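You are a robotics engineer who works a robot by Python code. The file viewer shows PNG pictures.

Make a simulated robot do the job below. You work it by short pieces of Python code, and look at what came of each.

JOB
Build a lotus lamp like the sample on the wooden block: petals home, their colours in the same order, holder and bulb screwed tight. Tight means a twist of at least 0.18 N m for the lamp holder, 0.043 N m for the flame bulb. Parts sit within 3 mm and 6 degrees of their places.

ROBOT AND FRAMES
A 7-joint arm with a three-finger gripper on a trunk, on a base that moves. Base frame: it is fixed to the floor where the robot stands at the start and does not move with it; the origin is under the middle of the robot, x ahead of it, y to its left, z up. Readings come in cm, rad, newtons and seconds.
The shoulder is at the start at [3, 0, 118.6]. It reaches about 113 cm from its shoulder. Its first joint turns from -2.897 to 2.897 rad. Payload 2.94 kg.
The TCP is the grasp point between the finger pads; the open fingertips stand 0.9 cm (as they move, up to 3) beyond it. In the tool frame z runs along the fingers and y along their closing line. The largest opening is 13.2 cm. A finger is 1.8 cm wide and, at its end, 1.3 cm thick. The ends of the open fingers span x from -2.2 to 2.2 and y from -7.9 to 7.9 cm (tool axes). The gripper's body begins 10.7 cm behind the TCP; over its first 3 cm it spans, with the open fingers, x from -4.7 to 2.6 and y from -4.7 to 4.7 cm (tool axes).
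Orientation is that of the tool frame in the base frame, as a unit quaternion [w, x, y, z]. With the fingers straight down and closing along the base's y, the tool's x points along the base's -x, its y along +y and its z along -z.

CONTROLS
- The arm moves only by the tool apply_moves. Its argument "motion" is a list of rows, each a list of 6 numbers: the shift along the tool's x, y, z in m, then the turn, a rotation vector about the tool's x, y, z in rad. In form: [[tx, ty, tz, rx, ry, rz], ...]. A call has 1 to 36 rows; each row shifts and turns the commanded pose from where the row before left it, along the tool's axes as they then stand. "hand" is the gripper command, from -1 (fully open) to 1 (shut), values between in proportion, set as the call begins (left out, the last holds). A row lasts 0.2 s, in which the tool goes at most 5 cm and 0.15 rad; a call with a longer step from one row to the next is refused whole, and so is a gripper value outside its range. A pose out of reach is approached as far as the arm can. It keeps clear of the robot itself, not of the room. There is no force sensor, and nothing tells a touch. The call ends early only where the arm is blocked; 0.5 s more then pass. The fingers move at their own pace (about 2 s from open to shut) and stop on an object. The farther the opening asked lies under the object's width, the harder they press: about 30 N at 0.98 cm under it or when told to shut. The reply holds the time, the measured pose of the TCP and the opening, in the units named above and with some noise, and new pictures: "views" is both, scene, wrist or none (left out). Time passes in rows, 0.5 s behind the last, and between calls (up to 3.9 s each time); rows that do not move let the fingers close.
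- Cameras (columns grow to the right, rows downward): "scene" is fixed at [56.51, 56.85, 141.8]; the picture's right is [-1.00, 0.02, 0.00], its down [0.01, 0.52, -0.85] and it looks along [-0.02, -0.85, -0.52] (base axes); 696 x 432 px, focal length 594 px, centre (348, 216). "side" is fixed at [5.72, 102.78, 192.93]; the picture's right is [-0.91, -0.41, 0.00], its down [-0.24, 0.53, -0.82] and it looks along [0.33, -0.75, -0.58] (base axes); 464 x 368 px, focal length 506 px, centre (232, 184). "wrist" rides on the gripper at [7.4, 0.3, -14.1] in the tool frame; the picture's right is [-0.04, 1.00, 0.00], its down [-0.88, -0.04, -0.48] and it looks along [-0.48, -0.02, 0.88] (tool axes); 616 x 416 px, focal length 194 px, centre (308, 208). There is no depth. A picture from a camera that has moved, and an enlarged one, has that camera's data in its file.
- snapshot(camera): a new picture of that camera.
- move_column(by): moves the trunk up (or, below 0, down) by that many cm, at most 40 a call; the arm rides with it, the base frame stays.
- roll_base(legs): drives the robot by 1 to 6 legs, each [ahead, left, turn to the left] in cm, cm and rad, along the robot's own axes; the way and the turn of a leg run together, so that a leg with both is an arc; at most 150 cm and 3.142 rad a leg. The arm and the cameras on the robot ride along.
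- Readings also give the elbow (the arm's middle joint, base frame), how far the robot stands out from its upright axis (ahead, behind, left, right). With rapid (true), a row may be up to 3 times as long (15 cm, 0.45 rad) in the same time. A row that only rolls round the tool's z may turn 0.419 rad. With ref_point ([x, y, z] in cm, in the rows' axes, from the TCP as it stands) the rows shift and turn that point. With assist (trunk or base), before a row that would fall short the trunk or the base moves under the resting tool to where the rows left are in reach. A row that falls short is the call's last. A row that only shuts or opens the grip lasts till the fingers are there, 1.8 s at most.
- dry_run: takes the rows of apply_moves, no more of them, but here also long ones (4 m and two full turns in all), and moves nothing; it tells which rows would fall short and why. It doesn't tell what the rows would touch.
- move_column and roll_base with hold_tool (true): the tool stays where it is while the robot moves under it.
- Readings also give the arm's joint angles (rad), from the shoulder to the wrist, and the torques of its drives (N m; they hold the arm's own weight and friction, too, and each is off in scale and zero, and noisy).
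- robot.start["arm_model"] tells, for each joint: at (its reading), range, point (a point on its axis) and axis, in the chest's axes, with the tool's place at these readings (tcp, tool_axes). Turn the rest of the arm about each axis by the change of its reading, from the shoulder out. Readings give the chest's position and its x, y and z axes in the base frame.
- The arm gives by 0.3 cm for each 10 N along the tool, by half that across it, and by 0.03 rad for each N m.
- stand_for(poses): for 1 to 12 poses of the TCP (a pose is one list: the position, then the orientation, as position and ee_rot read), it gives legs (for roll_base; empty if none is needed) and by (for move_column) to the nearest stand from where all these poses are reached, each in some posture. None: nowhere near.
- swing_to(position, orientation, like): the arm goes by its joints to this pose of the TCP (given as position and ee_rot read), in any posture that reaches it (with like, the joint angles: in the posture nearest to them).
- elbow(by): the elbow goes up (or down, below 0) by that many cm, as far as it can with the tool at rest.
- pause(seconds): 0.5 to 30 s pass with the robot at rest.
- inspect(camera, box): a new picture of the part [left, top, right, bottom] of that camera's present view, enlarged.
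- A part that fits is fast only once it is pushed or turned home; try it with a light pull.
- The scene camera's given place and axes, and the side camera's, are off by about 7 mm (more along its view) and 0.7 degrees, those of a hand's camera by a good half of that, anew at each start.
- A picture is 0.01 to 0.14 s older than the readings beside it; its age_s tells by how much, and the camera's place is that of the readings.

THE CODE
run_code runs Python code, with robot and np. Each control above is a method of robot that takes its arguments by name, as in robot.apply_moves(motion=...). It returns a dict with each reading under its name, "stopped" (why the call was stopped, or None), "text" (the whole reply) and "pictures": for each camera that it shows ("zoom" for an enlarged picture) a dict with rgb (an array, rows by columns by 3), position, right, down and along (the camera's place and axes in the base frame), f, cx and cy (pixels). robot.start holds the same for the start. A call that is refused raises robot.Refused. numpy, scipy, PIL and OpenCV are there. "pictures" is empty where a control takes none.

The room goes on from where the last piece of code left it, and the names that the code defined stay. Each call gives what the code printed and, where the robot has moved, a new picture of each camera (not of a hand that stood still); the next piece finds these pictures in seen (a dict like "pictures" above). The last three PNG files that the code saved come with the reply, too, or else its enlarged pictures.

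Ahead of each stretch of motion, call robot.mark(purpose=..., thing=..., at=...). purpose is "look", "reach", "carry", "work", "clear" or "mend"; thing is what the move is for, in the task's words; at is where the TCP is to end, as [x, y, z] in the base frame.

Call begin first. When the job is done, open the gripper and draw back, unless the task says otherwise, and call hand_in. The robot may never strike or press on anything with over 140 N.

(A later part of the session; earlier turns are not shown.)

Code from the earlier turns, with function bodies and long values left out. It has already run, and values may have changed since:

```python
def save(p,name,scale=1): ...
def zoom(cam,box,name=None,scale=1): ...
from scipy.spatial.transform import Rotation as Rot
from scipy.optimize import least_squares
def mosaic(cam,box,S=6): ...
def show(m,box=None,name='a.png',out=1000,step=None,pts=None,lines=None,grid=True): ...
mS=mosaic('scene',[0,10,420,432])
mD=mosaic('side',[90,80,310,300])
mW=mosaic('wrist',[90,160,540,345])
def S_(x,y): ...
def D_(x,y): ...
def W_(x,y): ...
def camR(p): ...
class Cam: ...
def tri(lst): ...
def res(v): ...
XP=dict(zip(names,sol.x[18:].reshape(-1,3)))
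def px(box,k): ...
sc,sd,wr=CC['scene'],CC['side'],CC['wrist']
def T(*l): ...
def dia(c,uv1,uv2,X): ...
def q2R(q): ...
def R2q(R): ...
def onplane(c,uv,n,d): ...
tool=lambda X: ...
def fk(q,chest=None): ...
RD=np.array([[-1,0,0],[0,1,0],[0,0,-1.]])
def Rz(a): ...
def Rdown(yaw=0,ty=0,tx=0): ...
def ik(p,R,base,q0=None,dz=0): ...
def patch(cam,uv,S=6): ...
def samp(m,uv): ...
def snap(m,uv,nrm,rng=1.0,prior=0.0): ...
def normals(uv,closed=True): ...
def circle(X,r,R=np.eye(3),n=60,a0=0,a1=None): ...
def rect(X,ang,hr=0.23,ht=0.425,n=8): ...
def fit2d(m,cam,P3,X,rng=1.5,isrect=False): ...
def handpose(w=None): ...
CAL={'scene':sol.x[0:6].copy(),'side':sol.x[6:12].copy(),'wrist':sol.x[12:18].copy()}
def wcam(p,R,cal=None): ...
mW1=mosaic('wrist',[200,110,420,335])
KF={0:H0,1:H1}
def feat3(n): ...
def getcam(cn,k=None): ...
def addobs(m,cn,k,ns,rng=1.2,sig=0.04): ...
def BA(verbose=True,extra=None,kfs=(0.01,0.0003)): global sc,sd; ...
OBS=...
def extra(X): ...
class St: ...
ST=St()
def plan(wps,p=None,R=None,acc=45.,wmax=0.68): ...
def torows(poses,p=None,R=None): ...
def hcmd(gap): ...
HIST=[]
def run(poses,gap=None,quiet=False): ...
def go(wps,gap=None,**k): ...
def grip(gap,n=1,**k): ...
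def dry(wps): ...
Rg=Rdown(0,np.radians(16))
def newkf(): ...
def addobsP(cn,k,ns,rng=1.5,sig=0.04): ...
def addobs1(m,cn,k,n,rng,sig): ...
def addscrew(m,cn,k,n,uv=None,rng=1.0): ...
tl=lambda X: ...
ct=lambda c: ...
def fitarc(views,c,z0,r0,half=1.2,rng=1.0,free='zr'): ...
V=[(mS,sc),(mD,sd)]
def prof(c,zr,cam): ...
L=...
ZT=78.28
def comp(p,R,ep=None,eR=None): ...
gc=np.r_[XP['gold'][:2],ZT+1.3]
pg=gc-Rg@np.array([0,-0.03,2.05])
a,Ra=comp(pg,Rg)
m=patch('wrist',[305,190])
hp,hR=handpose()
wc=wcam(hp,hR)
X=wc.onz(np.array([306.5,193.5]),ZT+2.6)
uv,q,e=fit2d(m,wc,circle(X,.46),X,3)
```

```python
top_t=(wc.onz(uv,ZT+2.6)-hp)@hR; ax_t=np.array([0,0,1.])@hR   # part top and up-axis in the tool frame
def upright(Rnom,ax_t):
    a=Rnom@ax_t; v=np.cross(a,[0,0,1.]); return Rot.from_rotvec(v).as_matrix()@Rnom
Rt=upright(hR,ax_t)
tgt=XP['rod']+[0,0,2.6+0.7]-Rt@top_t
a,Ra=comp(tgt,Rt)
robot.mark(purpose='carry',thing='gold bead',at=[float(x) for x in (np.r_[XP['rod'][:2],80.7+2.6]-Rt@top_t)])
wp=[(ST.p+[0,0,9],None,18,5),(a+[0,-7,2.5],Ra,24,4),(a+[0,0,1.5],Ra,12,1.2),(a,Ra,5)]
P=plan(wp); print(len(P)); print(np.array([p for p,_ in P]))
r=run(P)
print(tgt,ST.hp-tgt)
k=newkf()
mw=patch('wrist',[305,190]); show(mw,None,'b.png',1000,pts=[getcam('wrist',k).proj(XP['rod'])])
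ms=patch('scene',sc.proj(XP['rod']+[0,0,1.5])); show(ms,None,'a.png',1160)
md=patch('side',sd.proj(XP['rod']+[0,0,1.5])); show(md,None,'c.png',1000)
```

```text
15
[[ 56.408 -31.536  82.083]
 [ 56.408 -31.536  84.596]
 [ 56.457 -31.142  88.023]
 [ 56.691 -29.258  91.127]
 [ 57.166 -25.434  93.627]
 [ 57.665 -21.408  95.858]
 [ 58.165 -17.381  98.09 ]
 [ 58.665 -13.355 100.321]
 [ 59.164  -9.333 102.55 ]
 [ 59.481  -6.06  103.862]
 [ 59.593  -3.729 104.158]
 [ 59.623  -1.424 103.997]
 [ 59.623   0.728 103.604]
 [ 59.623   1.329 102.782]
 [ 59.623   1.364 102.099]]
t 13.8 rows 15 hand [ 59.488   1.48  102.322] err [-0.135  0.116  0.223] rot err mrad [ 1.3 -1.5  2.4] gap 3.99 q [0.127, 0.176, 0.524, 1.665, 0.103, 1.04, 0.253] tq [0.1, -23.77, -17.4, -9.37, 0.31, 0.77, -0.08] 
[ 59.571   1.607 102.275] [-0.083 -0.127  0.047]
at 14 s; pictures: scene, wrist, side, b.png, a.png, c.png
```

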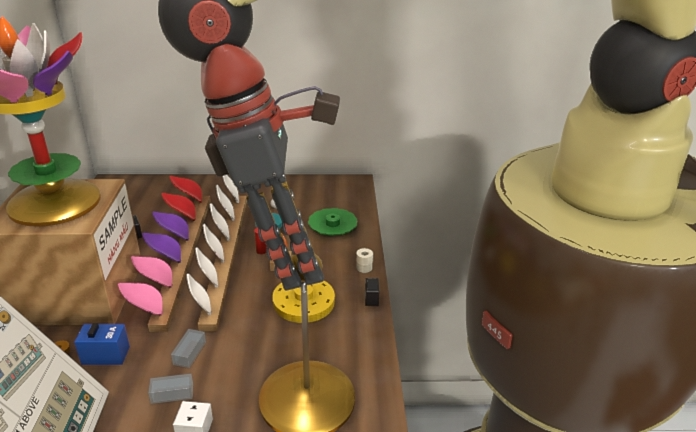

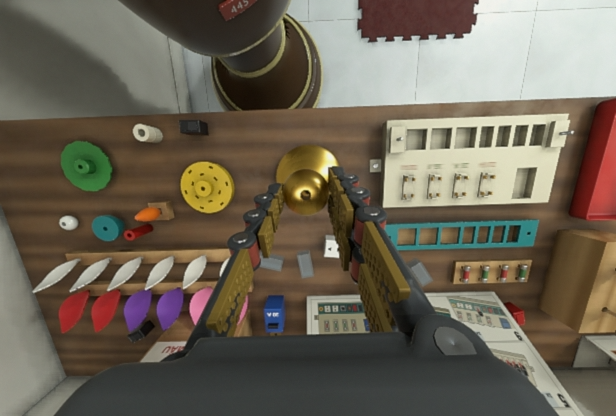

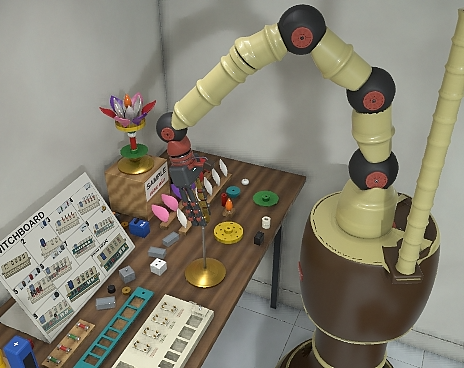

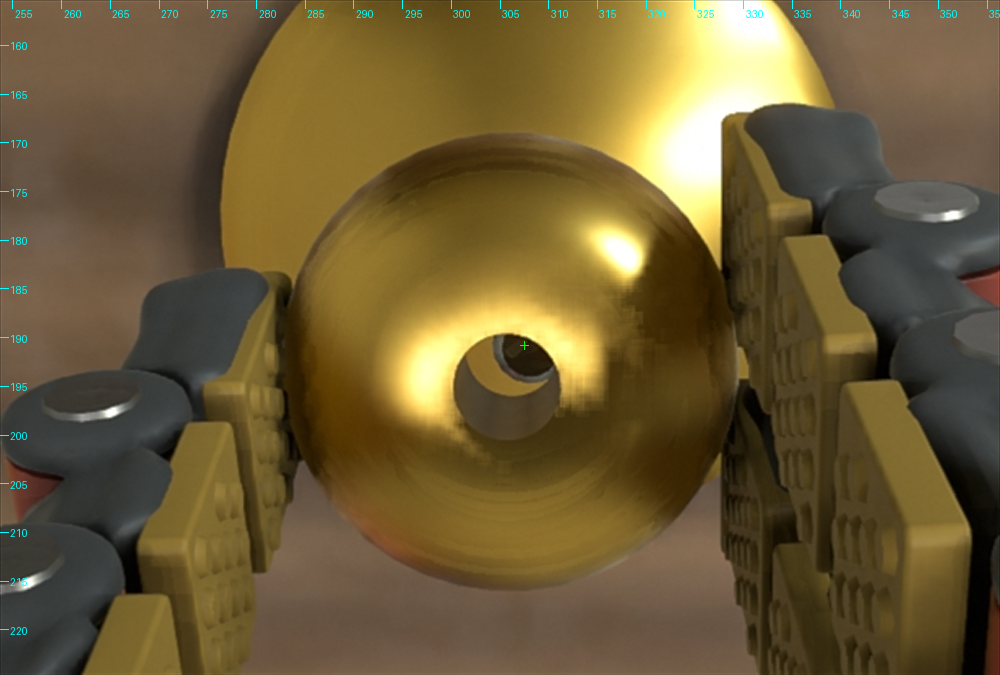

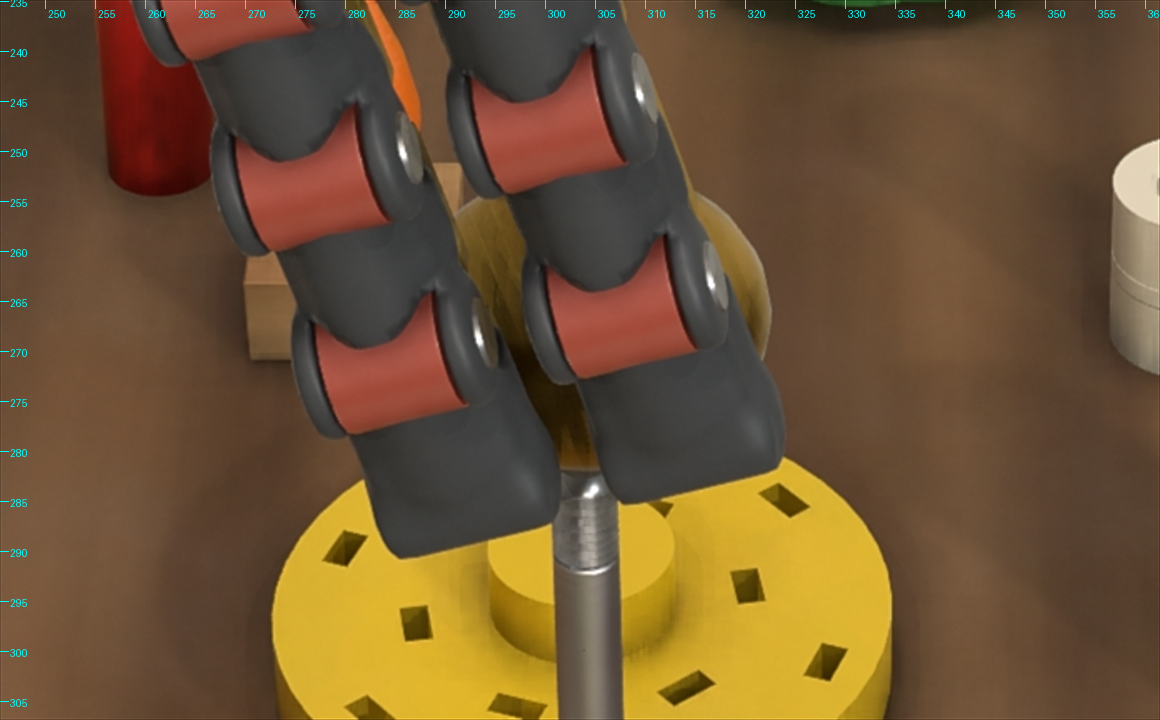

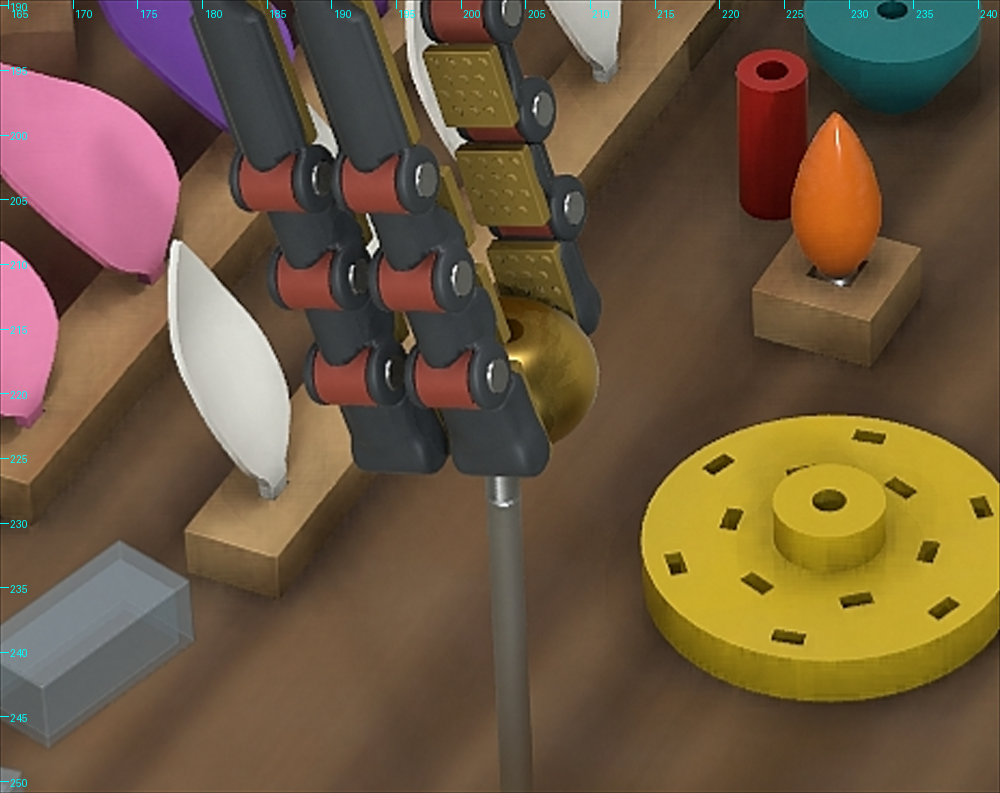

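```python
wc=getcam('wrist',k)
def fitcirc_xy(m,cam,X,r,a0,a1,rng=1.0,freer=False):
    x=np.r_[X[:2],r]
    for it in range(3):
        f=lambda x:cam.proj(circle([x[0],x[1],X[2]],x[2],n=50,a0=a0,a1=a1))
        uv=f(x); n=normals(uv,False); s_,b=snap(m,uv,n,rng if it==0 else .3); e=uv+s_[:,None]*n
        o=least_squares(lambda y:np.r_[((f(y)-e)*n).sum(1),(y[2]-r)*(0 if freer else 1000)],x,loss='cauchy',f_scale=.05); x=o.x
    return x,np.median(np.abs(o.fun))
X=wc.onz(np.array([308.6,190.6]),XP['rod'][2]); print(X)
x1=fitcirc_xy(mw,wc,X,.29,np.radians(-95),np.radians(15),.35); x2=fitcirc_xy(mw,wc,X-[0,0,.15],.39,np.radians(-95),np.radians(15),.35); print(x1,x2)
show(mw,[296,182,316,202],'a.png',900,lines=[wc.proj(circle(np.r_[x1[0][:2],X[2]],.29,n=61,a1=2*np.pi)),wc.proj(circle(np.r_[x2[0][:2],X[2]-.15],.39,n=61,a1=2*np.pi))])
show(mw,[296,182,316,202],'b.png',900)
addobsP('wrist',k,['white','teal','red','green','holder','yel','o0','o1','o2','o3','o4','o5'],1.5,0.06)
OBS.append(('wrist',k,'rod',wc.proj(np.r_[x2[0][:2],X[2]]),0.1))
s=BA(extra=extra,kfs=(0.02,0.0006)); print(np.round(s.x[-24:].reshape(4,6),4))
```

```text
[58.969  1.619 98.434]
(array([59.017,  1.572,  0.29 ]), np.float64(0.017346451479120145)) (array([58.947,  1.624,  0.39 ]), np.float64(0.06674348199110072))
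white [ 0.   -0.16] 0.01 0.04 | teal [-0.13 -0.09] 0.009 0.06 | red [-0.16 -0.06] 0.009 0.06 | green [ 0.   -0.05] 0.009 0.06 | holder [-0.02  0.03] 0.013 0.04 | yel [-0.1   0.08] 0.01 0.06 | o0 [-0.1   0.03] 0.013 0.04 | o1 [-0.1   0.08] 0.018 0.03 | o2 [-0.05  0.08] 0.015 0.03 | o3 [-0.11  0.08] 0.011 0.05 | o4 [-0.13  0.08] 0.008 0.04 | o5 [-0.13  0.05] 0.017 0.04 | 
cost 50.2891553243527 120
scene [-0.161 -0.45  -0.353 -0.007  0.021 -0.005] [0.076 0.063 0.155 0.001 0.001 0.001]
side [-0.141 -0.671 -0.248 -0.001  0.006  0.01 ] [0.12  0.122 0.193 0.001 0.001 0.001]
wrist [-0.311  0.084  0.255  0.001  0.002  0.006] [0.018 0.033 0.126 0.001 0.001 0.001]
gold [ 55.749 -31.34   80.765] [0.033 0.038 0.117]
green [ 54.921 -41.797  80.056] [0.031 0.041 0.117]
h_pF+ [ 2.295  7.862 -2.47 ] [0.023 0.034 0.125]
h_pF- [-2.314  7.858 -2.456] [0.02  0.037 0.124]
h_pT+ [ 1.026 -7.893 -2.501] [0.023 0.035 0.129]
h_pT- [-1.027 -7.895 -2.507] [0.025 0.041 0.127]
h_qT+ [ 1.023 -7.989 -5.068] [0.026 0.048 0.13 ]
h_qT- [-1.011 -7.987 -5.071] [0.029 0.053 0.129]
h_scr1 [ -1.685   4.516 -12.491] [0.015 0.042 0.125]
h_scr2 [  1.718   4.519 -12.488] [0.016 0.042 0.125]
h_scr3 [ -1.688   4.504 -16.462] [0.018 0.045 0.127]
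h_scr4 [  1.721   4.502 -16.464] [0.018 0.045 0.127]
holder [ 49.562 -27.673  81.376] [0.032 0.037 0.115]
o0 [ 60.625 -22.732  79.577] [0.038 0.038 0.117]
red [ 68.082 -32.976  82.769] [0.037 0.04  0.12 ]
rod [58.923  1.688 98.424] [0.043 0.036 0.124]
teal [ 67.106 -39.292  80.957] [0.036 0.042 0.12 ]
white [ 66.103 -48.691  79.941] [0.036 0.046 0.12 ]
yel [ 59.959 -18.585  80.781] [0.038 0.037 0.117]
bad ('scene', 0, 'h_qT-') [-0.172 -0.601]
[[-0.013 -0.022  0.004  0.    -0.001  0.001]
 [ 0.021  0.05  -0.019  0.     0.    -0.   ]
 [-0.003 -0.02   0.016 -0.001  0.     0.   ]
 [-0.003  0.011 -0.001  0.     0.001 -0.   ]]
at 14 s; pictures: a.png, b.png
```

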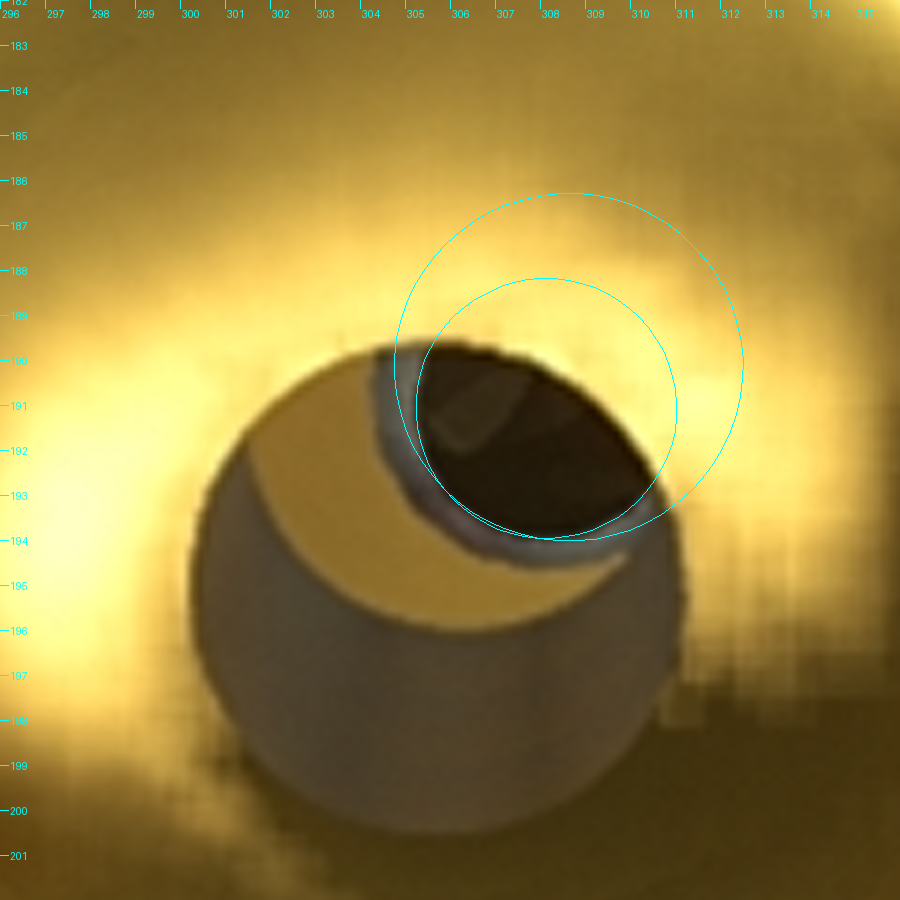

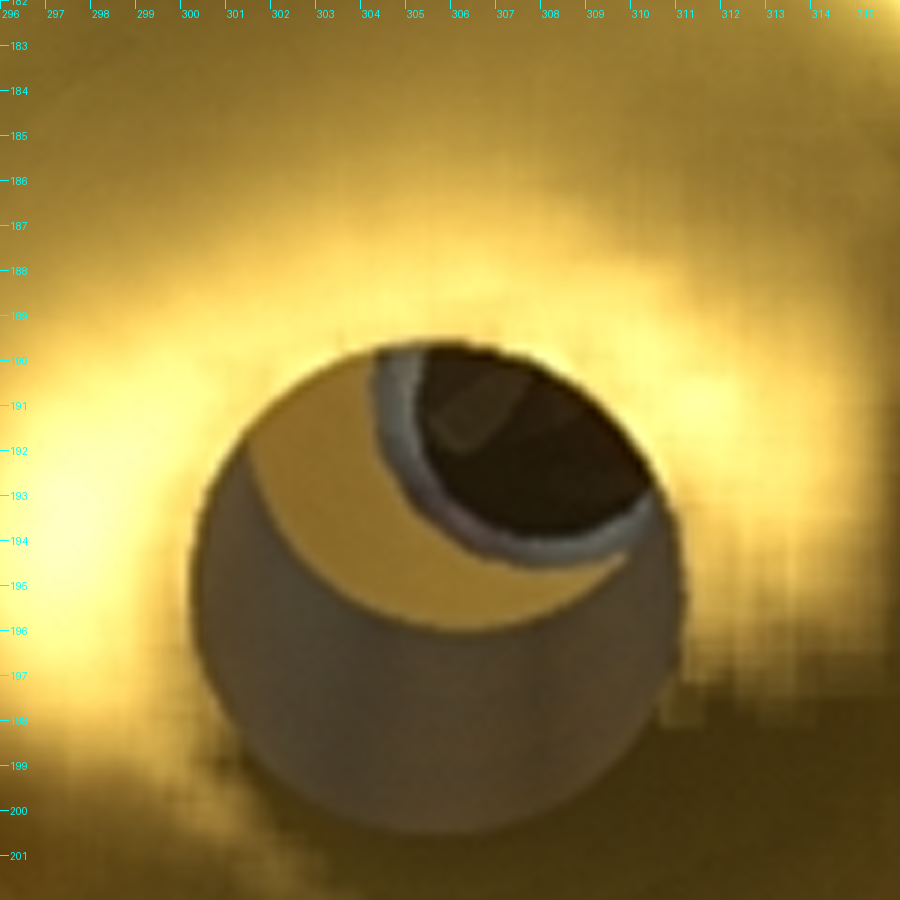

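```python
OBS[-1]=('wrist',k,'rod',wc.proj(np.r_[x1[0][:2],X[2]]),0.06)
s=BA(False,extra=extra,kfs=(0.02,0.0006)); print(CAL,XP['rod'],XP['yel'],s.cost)
ZT=XP['yel'][2]-2.6
wg=wcam(hp,hR); top_t=(wg.onz(uv,ZT+2.6)-hp)@hR; print(top_t)
wc=getcam('wrist',k); p,R=KF[k]
top=p+R@top_t; bot=top-R@ax_t*2.6
xt=fitcirc_xy(mw,wc,top,.46,0,2*np.pi,.6,True); xb=fitcirc_xy(mw,wc,bot,.46,np.radians(-80),np.radians(40),.6)
print(top,xt,bot,xb)
rod=wc.onz(OBS[-1][3],XP['rod'][2]); print(rod, 'need',rod[:2]-xb[0][:2])
```

```text
{'scene': array([-0.062, -0.454, -0.328, -0.007,  0.021, -0.005]), 'side': array([-0.038, -0.646, -0.185, -0.001,  0.007,  0.01 ]), 'wrist': array([-0.301,  0.082,  0.256,  0.   ,  0.002,  0.006])} [58.969  1.636 98.395] [ 59.974 -18.586  80.787] 44.71456391602319
[ 0.411 -0.036  0.779]
[ 58.877   1.443 101.687] (array([58.879,  1.444,  0.458]), np.float64(0.02110692917330837)) [58.878  1.443 99.087] (array([58.898,  1.455,  0.46 ]), np.float64(0.01623598704741546))
[58.979  1.628 98.395] need [0.082 0.173]
at 14 s; pictures: none, as the robot has not moved
```

```python
d=np.array([0.075,0.15,0])
r=go([(ST.p+d+[0,0,-0.25],None,1.0,0.1),(ST.p+d+[0,0,-1.4],None,2)])
p,R=ST.hp,ST.hR; print(p+R@top_t-R@ax_t*2.6-XP['rod'])
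mw=patch('wrist',[305,190]); show(mw,[280,165,335,220],'b.png',800)
```

```text
t 15.1 rows 5 hand [ 59.583   1.597 100.994] err [-0.115  0.082  0.295] rot err mrad [-3.  -1.8  3.5] gap 3.99 q [0.124, 0.192, 0.536, 1.662, 0.105, 1.016, 0.253] tq [0.74, -24.31, -17.7, -9.06, 0.22, 0.73, -0.14] 
[ 0.004 -0.09  -0.636]
at 15 s; pictures: scene, wrist, side, b.png
```

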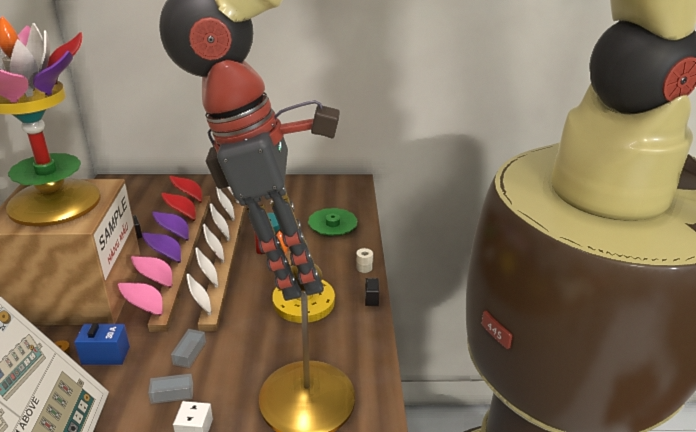

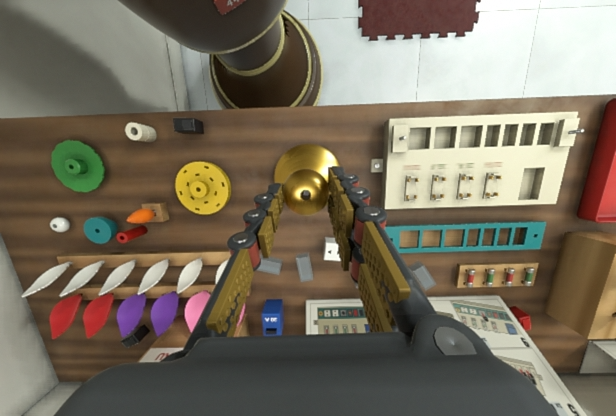

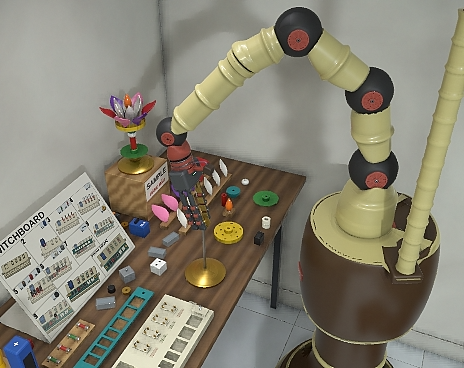

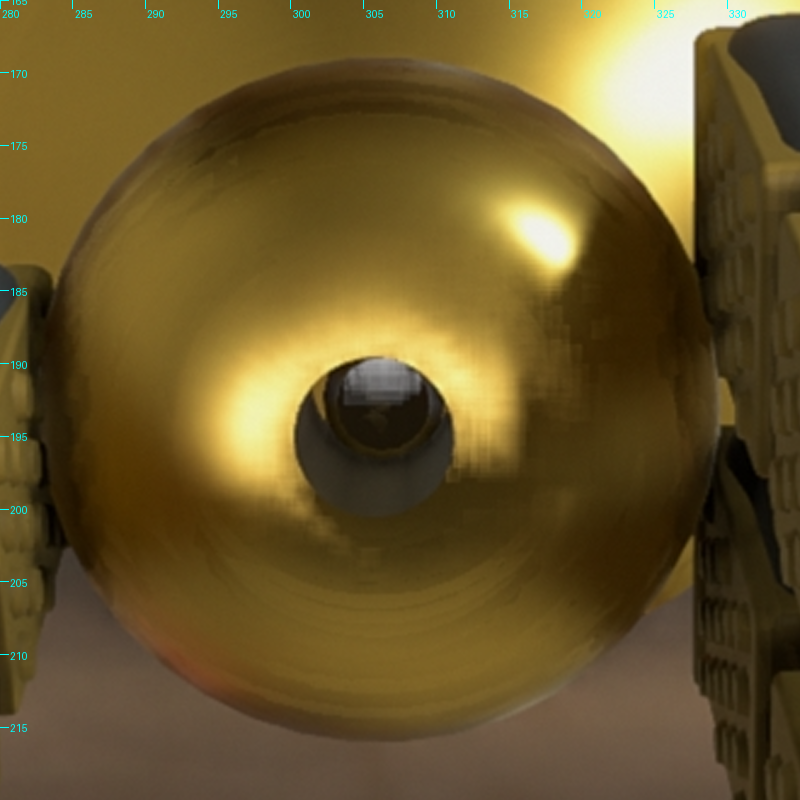

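```python
f1=fitarc([(mS,sc)],XP['rod'],80.7,.39,half=.9,rng=1.2,free='z'); f2=fitarc([(mD,sd)],XP['rod'],80.7,.39,half=.9,rng=.6,free='z'); print(f1,f2)
d=sc.ray(px([240,270],6)(401,700)); t=(XP['rod'][1]-sc.pos[1])/d[1]; print(sc.pos+t*d)
d=sd.ray(D_(351,1079)); t=(XP['rod'][1]-sd.pos[1])/d[1]; print(sd.pos+t*d)
ZB=float(np.mean([f1[0][0],f2[0][0]])); assert 80.3<ZB<81
bot=ST.hp+ST.hR@(top_t-ax_t*2.6)
dz=ZB+0.2-bot[2]
r=go([(ST.p+[0,0.06,-1.5],None,5,1),(ST.p+[0,0.06,dz+1.5],None,9,1),(ST.p+[0,0.06,dz],None,3)])
p,R=ST.hp,ST.hR; print(p+R@top_t-R@ax_t*2.6-np.r_[XP['rod'][:2],ZB])
ms=mosaic('scene',[250,240,366,432]); show(ms,None,'a.png',1152)
```

```text
(array([80.81,  0.39]), 0.106) (array([80.804,  0.39 ]), 0.009)
[58.97   1.636 80.728]
[58.985  1.636 80.738]
t 18.1 rows 13 hand [59.552  1.831 84.41 ] err [-0.145  0.257  0.463] rot err mrad [-4.  -0.4  3.7] gap 3.99 q [0.12, 0.429, 0.665, 1.574, 0.131, 0.738, 0.215] tq [-1.0, -26.8, -16.11, -5.98, 0.56, 0.74, -0.08] 
[-0.03   0.14   0.369]
at 18 s; pictures: scene, wrist, side, a.png
```

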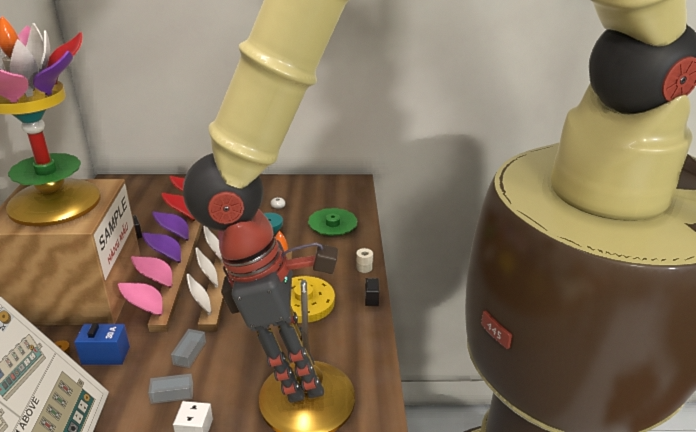

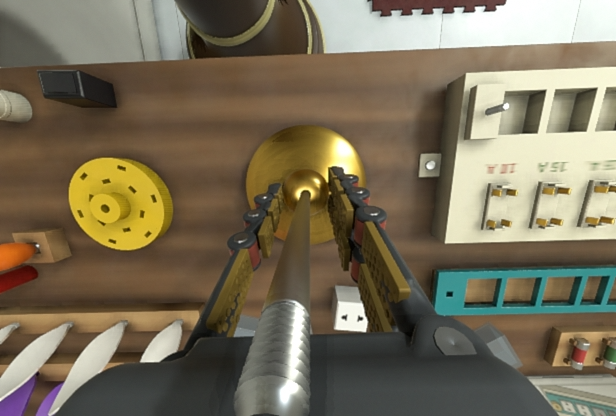

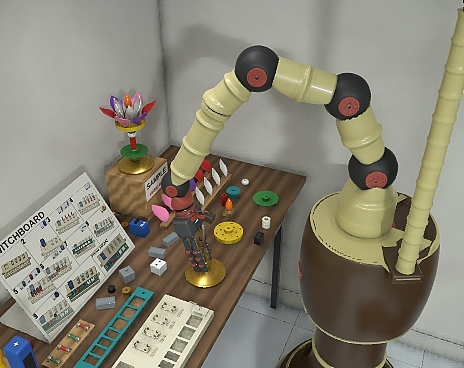

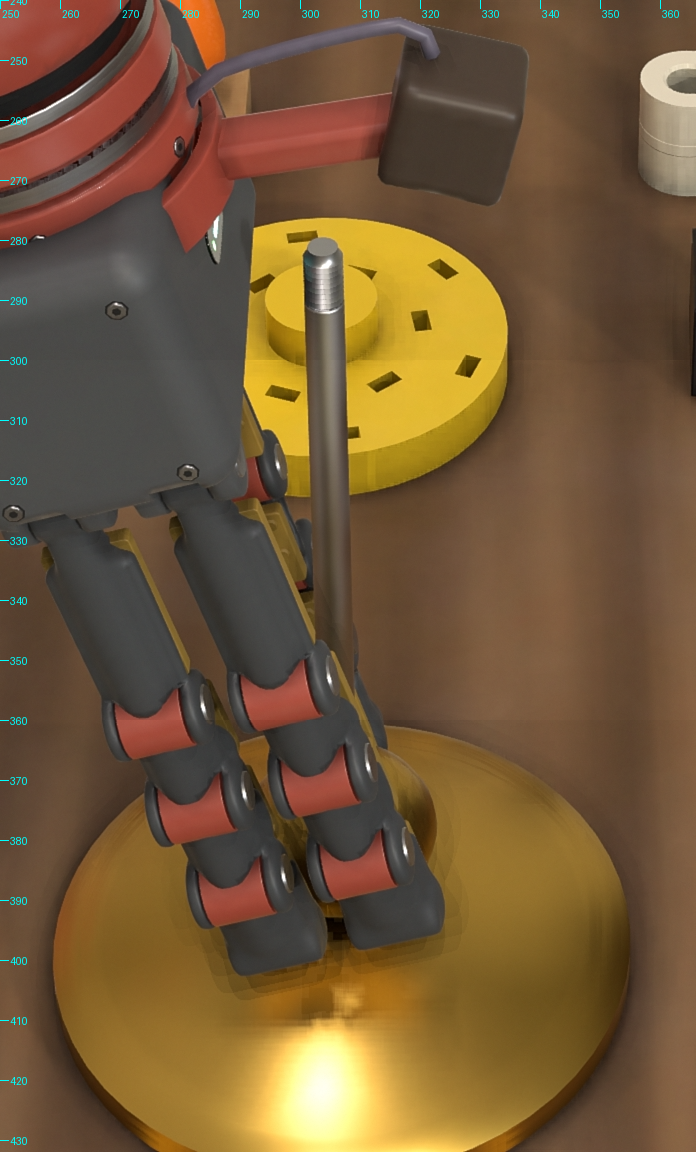

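```python
r=run([(ST.p+[0,-0.06,-0.3],ST.R)])
robot.mark(purpose='clear',thing='gold bead',at=[59.5,1.7,103])
r=grip(5.4,1)
EP=np.array([-0.09,0.19,0.22]); ER=np.array([-1,-1.6,2.2])/1000
gz=XP['green'][2]
pgreen=np.r_[XP['green'][:2],gz+1.8]+[0,0.05,0]    # hub top at tool z=1.8
a,Ra=comp(pgreen,RD,EP,ER)
P=plan([(ST.p+[0,0,22],None,22,3),(a+[0,0,9],Ra,24,5),(a+[0,0,2.3],Ra,10)])
print(len(P)); print(np.array([p for p,_ in P]))
robot.mark(purpose='reach',thing='green leaf',at=[float(x) for x in pgreen])
r=run(P,gap=4.8)
print(ST.hp-pgreen)
k=newkf(); addobsP('wrist',k,['green','holder','yel','o2','o3','white'],1.5,0.06)
ms=mosaic('scene',[250,330,366,432]); show(ms,None,'a.png',900)
ms=mosaic('scene',[295,170,375,245]); show(ms,None,'b.png',900)
```

```text
t 18.6 rows 1 hand [59.511  1.744 84.17 ] err [-0.187  0.229  0.523] rot err mrad [-3.6 -3.6  2.5] gap 3.99 q [0.122, 0.433, 0.667, 1.574, 0.134, 0.731, 0.209] tq [-0.44, -25.59, -15.64, -4.94, 0.32, 1.24, -0.04] 
t 19.5 rows 1 hand [59.359  1.692 84.051] err [-0.339  0.178  0.405] rot err mrad [-3.3 -4.   3.8] gap 5.41 q [0.12, 0.433, 0.668, 1.574, 0.134, 0.731, 0.211] tq [0.82, -26.51, -17.38, -6.76, 0.08, 0.77, -0.07] 
20
[[ 59.698   1.514  84.515]
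 [ 59.698   1.514  87.118]
 [ 59.698   1.514  91.23 ]
 [ 59.698   1.514  95.55 ]
 [ 59.698   1.514  99.87 ]
 [ 59.675   1.3   103.999]
 [ 59.317  -2.02  104.426]
 [ 58.839  -6.452 102.894]
 [ 58.361 -10.884 101.363]
 [ 57.883 -15.316  99.832]
 [ 57.405 -19.747  98.301]
 [ 56.928 -24.179  96.77 ]
 [ 56.45  -28.611  95.239]
 [ 55.972 -33.043  93.708]
 [ 55.494 -37.472  92.174]
 [ 55.189 -40.306  90.354]
 [ 55.071 -41.394  88.642]
 [ 55.02  -41.873  86.747]
 [ 55.013 -41.936  84.803]
 [ 55.013 -41.936  83.935]]
t 24.5 rows 20 hand [ 54.789 -41.775  84.151] err [-0.224  0.161  0.215] rot err mrad [-4.9 -0.2 -0.4] gap 4.8 q [1.037, 0.265, 0.77, 1.723, 0.0, 0.38, -0.585] tq [0.32, -23.9, -15.98, -5.75, -0.16, -0.02, 0.01] 
[-0.134 -0.029  2.295]
green [-1.03 -0.41] 0.015 0.02 | holder [-0.51 -1.22] 0.036 0.02 | yel [-0.3  -0.64] 0.011 0.07 | o2 [-0.37 -0.8 ] 0.019 0.04 | o3 [-0.32 -0.72] 0.032 0.04 | white [-0.95  0.27] 0.008 0.03 |
at 25 s; pictures: scene, wrist, side, a.png, b.png
```

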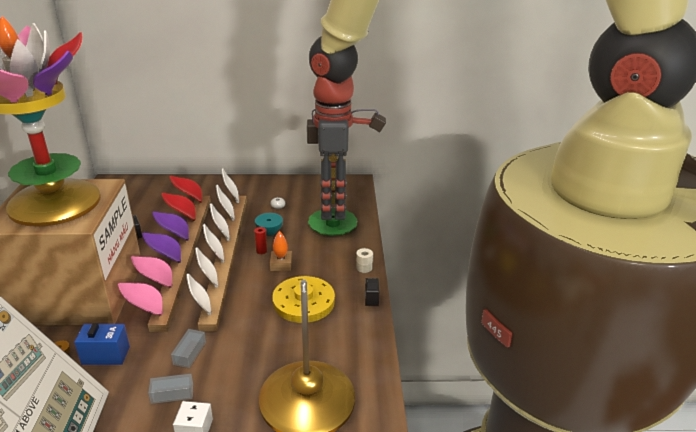

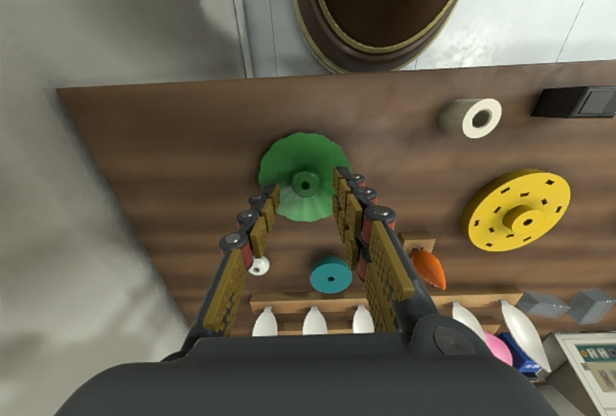

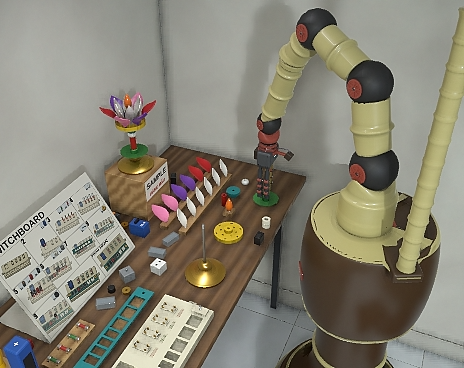

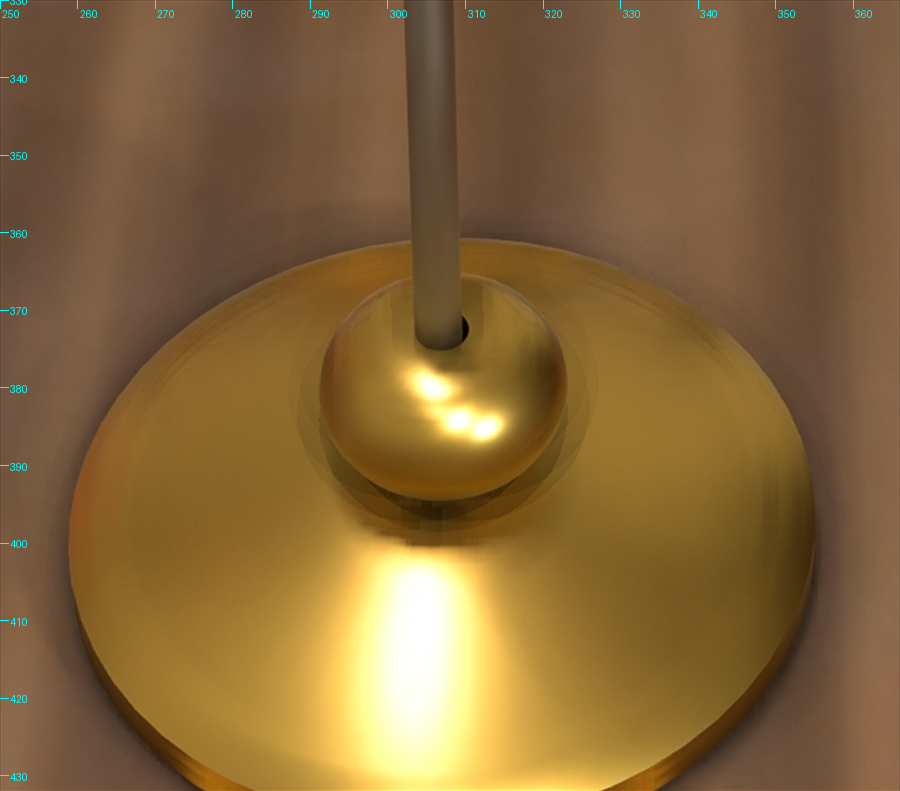

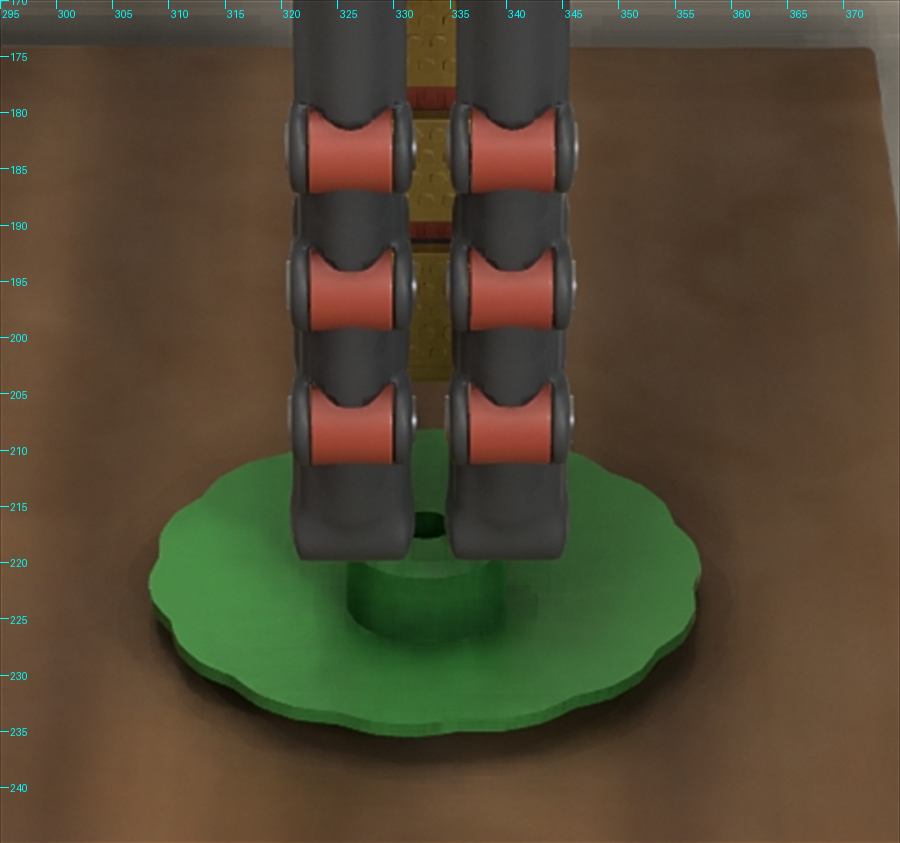

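```python
s=BA(extra=extra,kfs=(0.05,0.001)); print(np.round(s.x[-30:].reshape(5,6),4))
for h in HIST:
    print(np.array(h['position'])-h['hp'], np.round(1000*Rot.from_matrix(q2R(h['ee_rot'])@h['hR'].T).as_rotvec(),1), fk(h['joint angles'])[0] is None, h['chest position'], h['chest axes'][2], h['robot x, y, heading'])
print(handpose()[0],KF[k][0],ST.hp)
```

```text
cost 42.5906402225034 126
scene [-0.14  -0.379 -0.409 -0.006  0.021 -0.006] [0.106 0.104 0.198 0.001 0.001 0.001]
side [-0.157 -0.546 -0.282 -0.     0.007  0.009] [0.168 0.18  0.241 0.001 0.001 0.001]
wrist [-0.307  0.098  0.281  0.001  0.002  0.005] [0.019 0.034 0.178 0.001 0.001 0.001]
gold [ 55.732 -31.351  80.744] [0.042 0.044 0.172]
green [ 54.907 -41.811  80.042] [0.041 0.047 0.173]
h_pF+ [ 2.298  7.878 -2.443] [0.021 0.034 0.178]
h_pF- [-2.313  7.875 -2.428] [0.02  0.037 0.176]
h_pT+ [ 1.026 -7.883 -2.473] [0.023 0.034 0.179]
h_pT- [-1.025 -7.885 -2.481] [0.025 0.04  0.179]
h_qT+ [ 1.024 -7.972 -5.043] [0.026 0.048 0.18 ]
h_qT- [-1.012 -7.97  -5.048] [0.029 0.053 0.18 ]
h_scr1 [ -1.692   4.547 -12.473] [0.017 0.044 0.178]
h_scr2 [  1.713   4.55  -12.471] [0.017 0.044 0.177]
h_scr3 [ -1.697   4.536 -16.443] [0.02  0.047 0.179]
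h_scr4 [  1.714   4.534 -16.445] [0.02  0.047 0.179]
holder [ 49.541 -27.684  81.353] [0.042 0.043 0.171]
o0 [ 60.608 -22.737  79.547] [0.048 0.045 0.172]
red [ 68.072 -32.982  82.747] [0.047 0.046 0.174]
rod [58.924  1.658 98.35 ] [0.057 0.05  0.174]
teal [ 67.095 -39.301  80.941] [0.046 0.048 0.174]
white [ 66.092 -48.699  79.934] [0.047 0.053 0.176]
yel [ 59.941 -18.587  80.75 ] [0.048 0.044 0.172]
bad ('side', 1, 'h_scr3') [0.045 0.181]
bad ('scene', 0, 'h_qT-') [-0.177 -0.579]
[[-0.032 -0.058  0.034  0.001 -0.001  0.   ]
 [ 0.029  0.032  0.002  0.     0.    -0.   ]
 [-0.007 -0.045  0.027 -0.001  0.     0.001]
 [-0.044  0.018 -0.008  0.001 -0.    -0.   ]
 [ 0.068  0.058 -0.055 -0.002  0.001  0.001]]
[ 0.021 -0.038  0.184] [ 0.3  0.5 -1.5] False [13.55, -17.06, 118.49] [0.0038, -0.0002, 1.0] [13.25, -17.07, 0.449]
[0.106 0.009 0.147] [ 1.8 -1.2 -2.3] False [13.6, -17.14, 118.6] [0.0043, -0.0004, 1.0] [13.25, -17.07, 0.449]
[ 0.184 -0.047  0.249] [ 0.5  0.3 -1. ] False [13.56, -17.14, 118.61] [0.004, -0.0003, 1.0] [13.25, -17.07, 0.449]
[-0.038  0.05   0.118] [-1.6 -1.6 -0.9] False [13.56, -16.9, 118.59] [0.0038, 0.0024, 1.0] [13.25, -17.07, 0.449]
[-0.143 -0.047  0.126] [ 2.6 -1.3 -2. ] False [13.57, -16.9, 118.59] [0.0039, 0.0024, 1.0] [13.25, -17.07, 0.449]
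[-0.052 -0.111  0.1  ] [ 3.7 -2.6 -2.3] False [13.68, -16.82, 118.47] [0.0046, 0.0023, 1.0] [13.25, -17.07, 0.449]
[-0.001  0.056  0.03 ] [ 3.3  0.5 -1. ] False [13.68, -16.8, 118.47] [0.0046, 0.0024, 1.0] [13.25, -17.06, 0.449]
[0.001 0.118 0.109] [ 3.   1.  -2.3] False [13.64, -16.79, 118.47] [0.0043, 0.0025, 1.0] [13.25, -17.06, 0.449]
[0.001 0.155 0.259] [ 3.9 -1.4  0.6] False [13.43, -17.17, 118.55] [0.0033, -0.001, 1.0] [13.25, -17.07, 0.449]
[ 54.789 -41.775  84.151] [ 54.789 -41.775  84.151] [ 54.789 -41.775  84.151]
at 25 s; pictures: none, as the robot has not moved
```

```python
ZT=XP['yel'][2]-2.6; ZB=ZT+2.58; print(ZT,ZB)
def locate(ns,rng=1.8,verbose=True,extra_obs=None):
    p,R=handpose(); c=wcam(p,R); D=[]
    for n in ns:
        u=c.proj(XP[n])
        if not(5<u[0]<611 and 5<u[1]<411): continue
        m=patch('wrist',u); P3,isr=feat3(n); uv,q,e=fit2d(m,c,P3,XP[n],rng,isr)
        if q<0.05: D.append((n,XP[n],uv))
    def f(v):
        c=wcam(p+v[:3],Rot.from_rotvec(v[3:]).as_matrix()@R)
        return np.concatenate([(c.proj(X)-uv)/0.05 for n,X,uv in D]+[v[:3]/.06,v[3:]/.0015])
    o=least_squares(f,np.zeros(6),loss='soft_l1',f_scale=1.5)
    if verbose: print('locate',o.x[:3],np.round(o.x[3:]*1000,1),{n:round(float(np.linalg.norm(o.fun[2*i:2*i+2])*.05),2) for i,(n,_,_) in enumerate(D)})
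    return p+o.x[:3],Rot.from_rotvec(o.x[3:]).as_matrix()@R
p,R=KF[k][0]+s.x[-6:-3],KF[k][1]@Rot.from_rotvec(s.x[-3:]).as_matrix()
pgreen=np.r_[XP['green'][:2],81.85]+[0,0.04,0]
Rc=Rot.from_matrix(RD@R.T).as_matrix()@ST.R
a=ST.p+pgreen-p
r=go([(a+[0,0,1.2],Rc,6,.8),(a,Rc,4)])
print(ST.hp-pgreen)
r=grip(2.0,1)
p,R=locate(['holder','yel','o1','o2','o3','o4','teal'])
wc=wcam(p,R); mw=patch('wrist',[305,190]); xt=fitcirc_xy(mw,wc,XP['green'],.46,0,2*np.pi,1.5,True); print(xt,XP['green'])
top_t=(np.r_[xt[0][:2],XP['green'][2]]-p)@R; ax_t=R[2].copy(); print(top_t,ax_t)
show(mw,None,'a.png',900); ms=patch('scene',sc.proj(XP['green'])); show(ms,None,'b.png',900)
```

```text
78.15040030036691 80.73040030036691
t 25.6 rows 3 hand [ 54.874 -41.826  81.952] err [-0.189  0.164  0.263] rot err mrad [-4.5  2.8 -4. ] gap 4.8 q [1.038, 0.311, 0.787, 1.695, 0.002, 0.347, -0.586] tq [0.11, -24.61, -15.69, -5.58, -0.05, 0.04, 0.01] 
[-0.033 -0.055  0.102]
t 26.7 rows 1 hand [ 54.908 -41.8    81.904] err [-0.154  0.19   0.214] rot err mrad [-4.1  4.  -3.9] gap 2.67 q [1.038, 0.312, 0.787, 1.693, 0.0, 0.349, -0.585] tq [0.4, -23.86, -16.44, -5.45, 0.07, 0.1, -0.06] 
locate [ 0.067 -0.015 -0.121] [ 0.6  0.1 -0.7] {'holder': 0.03, 'yel': 0.02, 'o1': 0.11, 'o2': 0.04, 'o3': 0.01, 'teal': 0.03}
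(array([ 54.906, -41.767,   0.455]), np.float64(0.017858277809492742)) [ 54.907 -41.811  80.042]
[0.063 0.049 1.74 ] [ 0.004 -0.001 -1.   ]
at 27 s; pictures: scene, wrist, side, a.png, b.png
```

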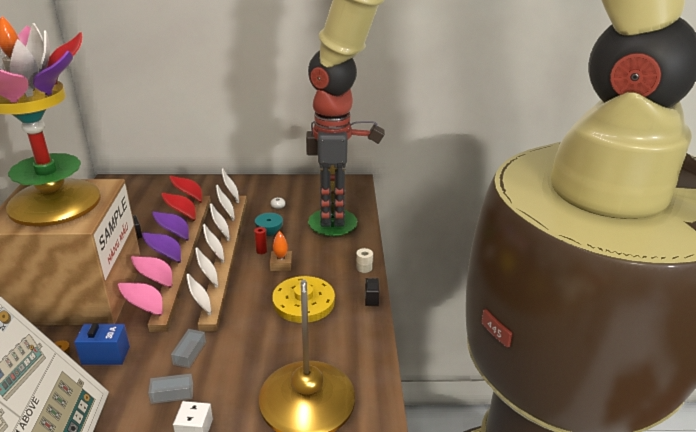

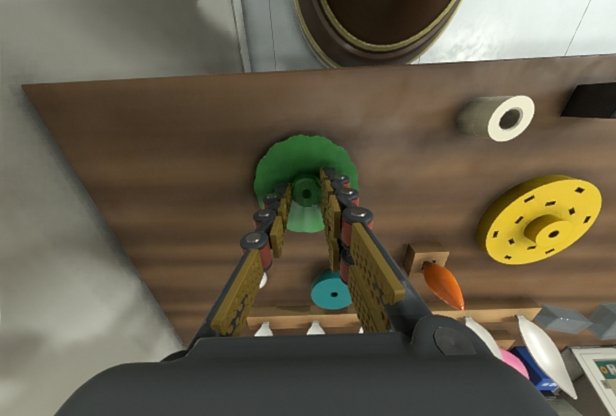

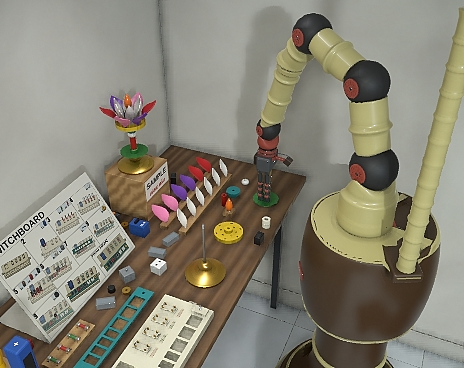

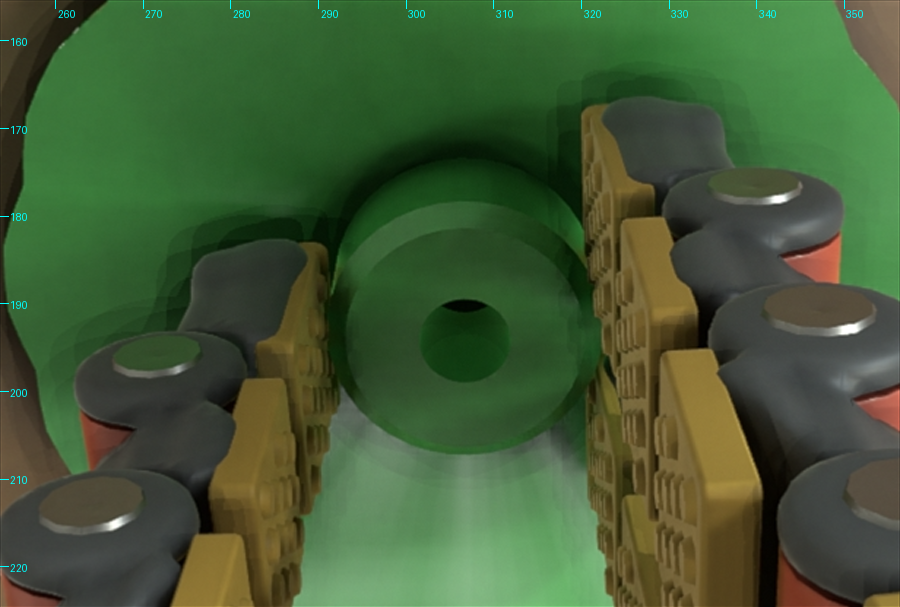

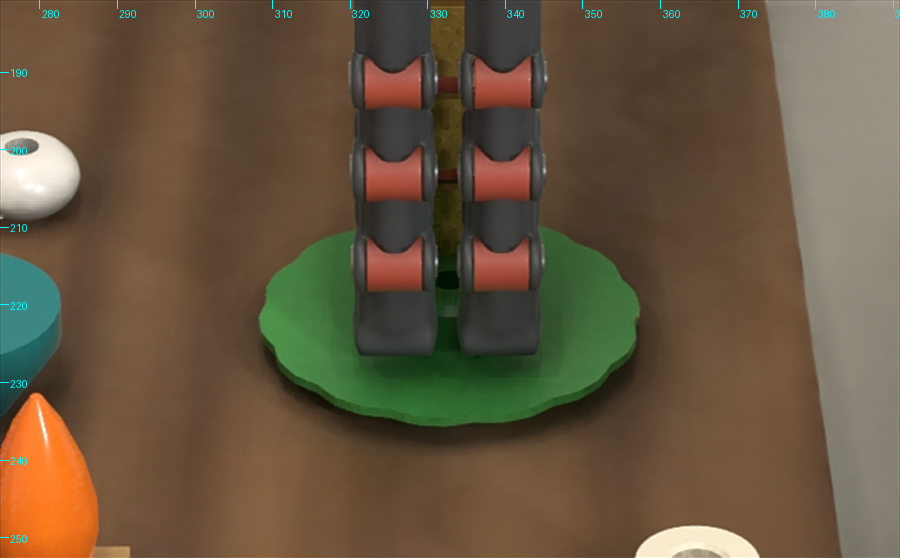

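```python
def carry_to_rod(name,h,zseat,Rnom,lift=9,ep=np.array([-0.125,0.10,0.26]),eR=np.array([-1,-1,2])/1000,clear=7,hover=0.6):
    Rt=upright(Rnom,ax_t); tgt=XP['rod']+[0,0,h+hover]-Rt@top_t
    a,Ra=comp(tgt,Rt,ep,eR)
    robot.mark(purpose='carry',thing=name,at=[float(x) for x in (np.r_[XP['rod'][:2],zseat+h]-Rt@top_t)])
    u=ST.p-a; u[2]=0; u/=np.linalg.norm(u)
    P=plan([(ST.p+[0,0,lift],None,18,5),(a+u*clear+[0,0,2.5],Ra,24,4),(a+[0,0,1.5],Ra,12,1.2),(a,Ra,5)])
    r=run(P); print('off',ST.hp-tgt)
carry_to_rod('green leaf',1.9,ZB+2.6,RD,clear=9)
LM=['holder','yel','o0','o1','o2','o3','o4','o5','teal','red','white']
p,R=locate(LM); wc=wcam(p,R); top=p+R@top_t
mw=patch('wrist',[305,190]); xt=fitcirc_xy(mw,wc,top,.46,0,2*np.pi,1.5,True); print(top,xt,'axis',R@ax_t,'need',XP['rod'][:2]-xt[0][:2])
ms=patch('scene',sc.proj(top)); md=patch('side',sd.proj(top))
L=lambda c:[c.proj(circle(top,.46,n=41,a1=2*np.pi)),c.proj(circle(top-[0,0,.92],4.79,n=81,a1=2*np.pi))]
show(ms,None,'a.png',1160,lines=L(sc)); show(md,None,'b.png',1000,lines=L(sd))
mw=mosaic('wrist',[230,100,520,300],4); show(mw,None,'c.png',1160)
```

```text
t 31.2 rows 17 hand [ 58.85    1.774 102.47 ] err [-0.268  0.263  0.14 ] rot err mrad [-2.8 -1.9 -0.6] gap 2.67 q [0.066, -0.009, 0.583, 1.833, 0.002, 0.733, 0.386] tq [-0.05, -20.0, -16.74, -10.04, -0.14, 0.04, -0.04] 
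off [-0.143  0.163 -0.12 ]
locate [ 0.126  0.027 -0.028] [ 1.5  0.1 -0.9] {'holder': 0.01, 'yel': 0.0, 'o0': 0.01, 'o1': 0.01, 'o2': 0.02, 'o3': 0.03, 'o4': 0.0, 'o5': 0.0, 'teal': 0.02, 'red': 0.01, 'white': 0.02}
[ 58.908   1.848 100.702] (array([58.91 ,  1.849,  0.459]), np.float64(0.01821816840633902)) axis [-0.001  0.     1.   ] need [ 0.014 -0.191]
at 31 s; pictures: scene, wrist, side, a.png, b.png, c.png
```

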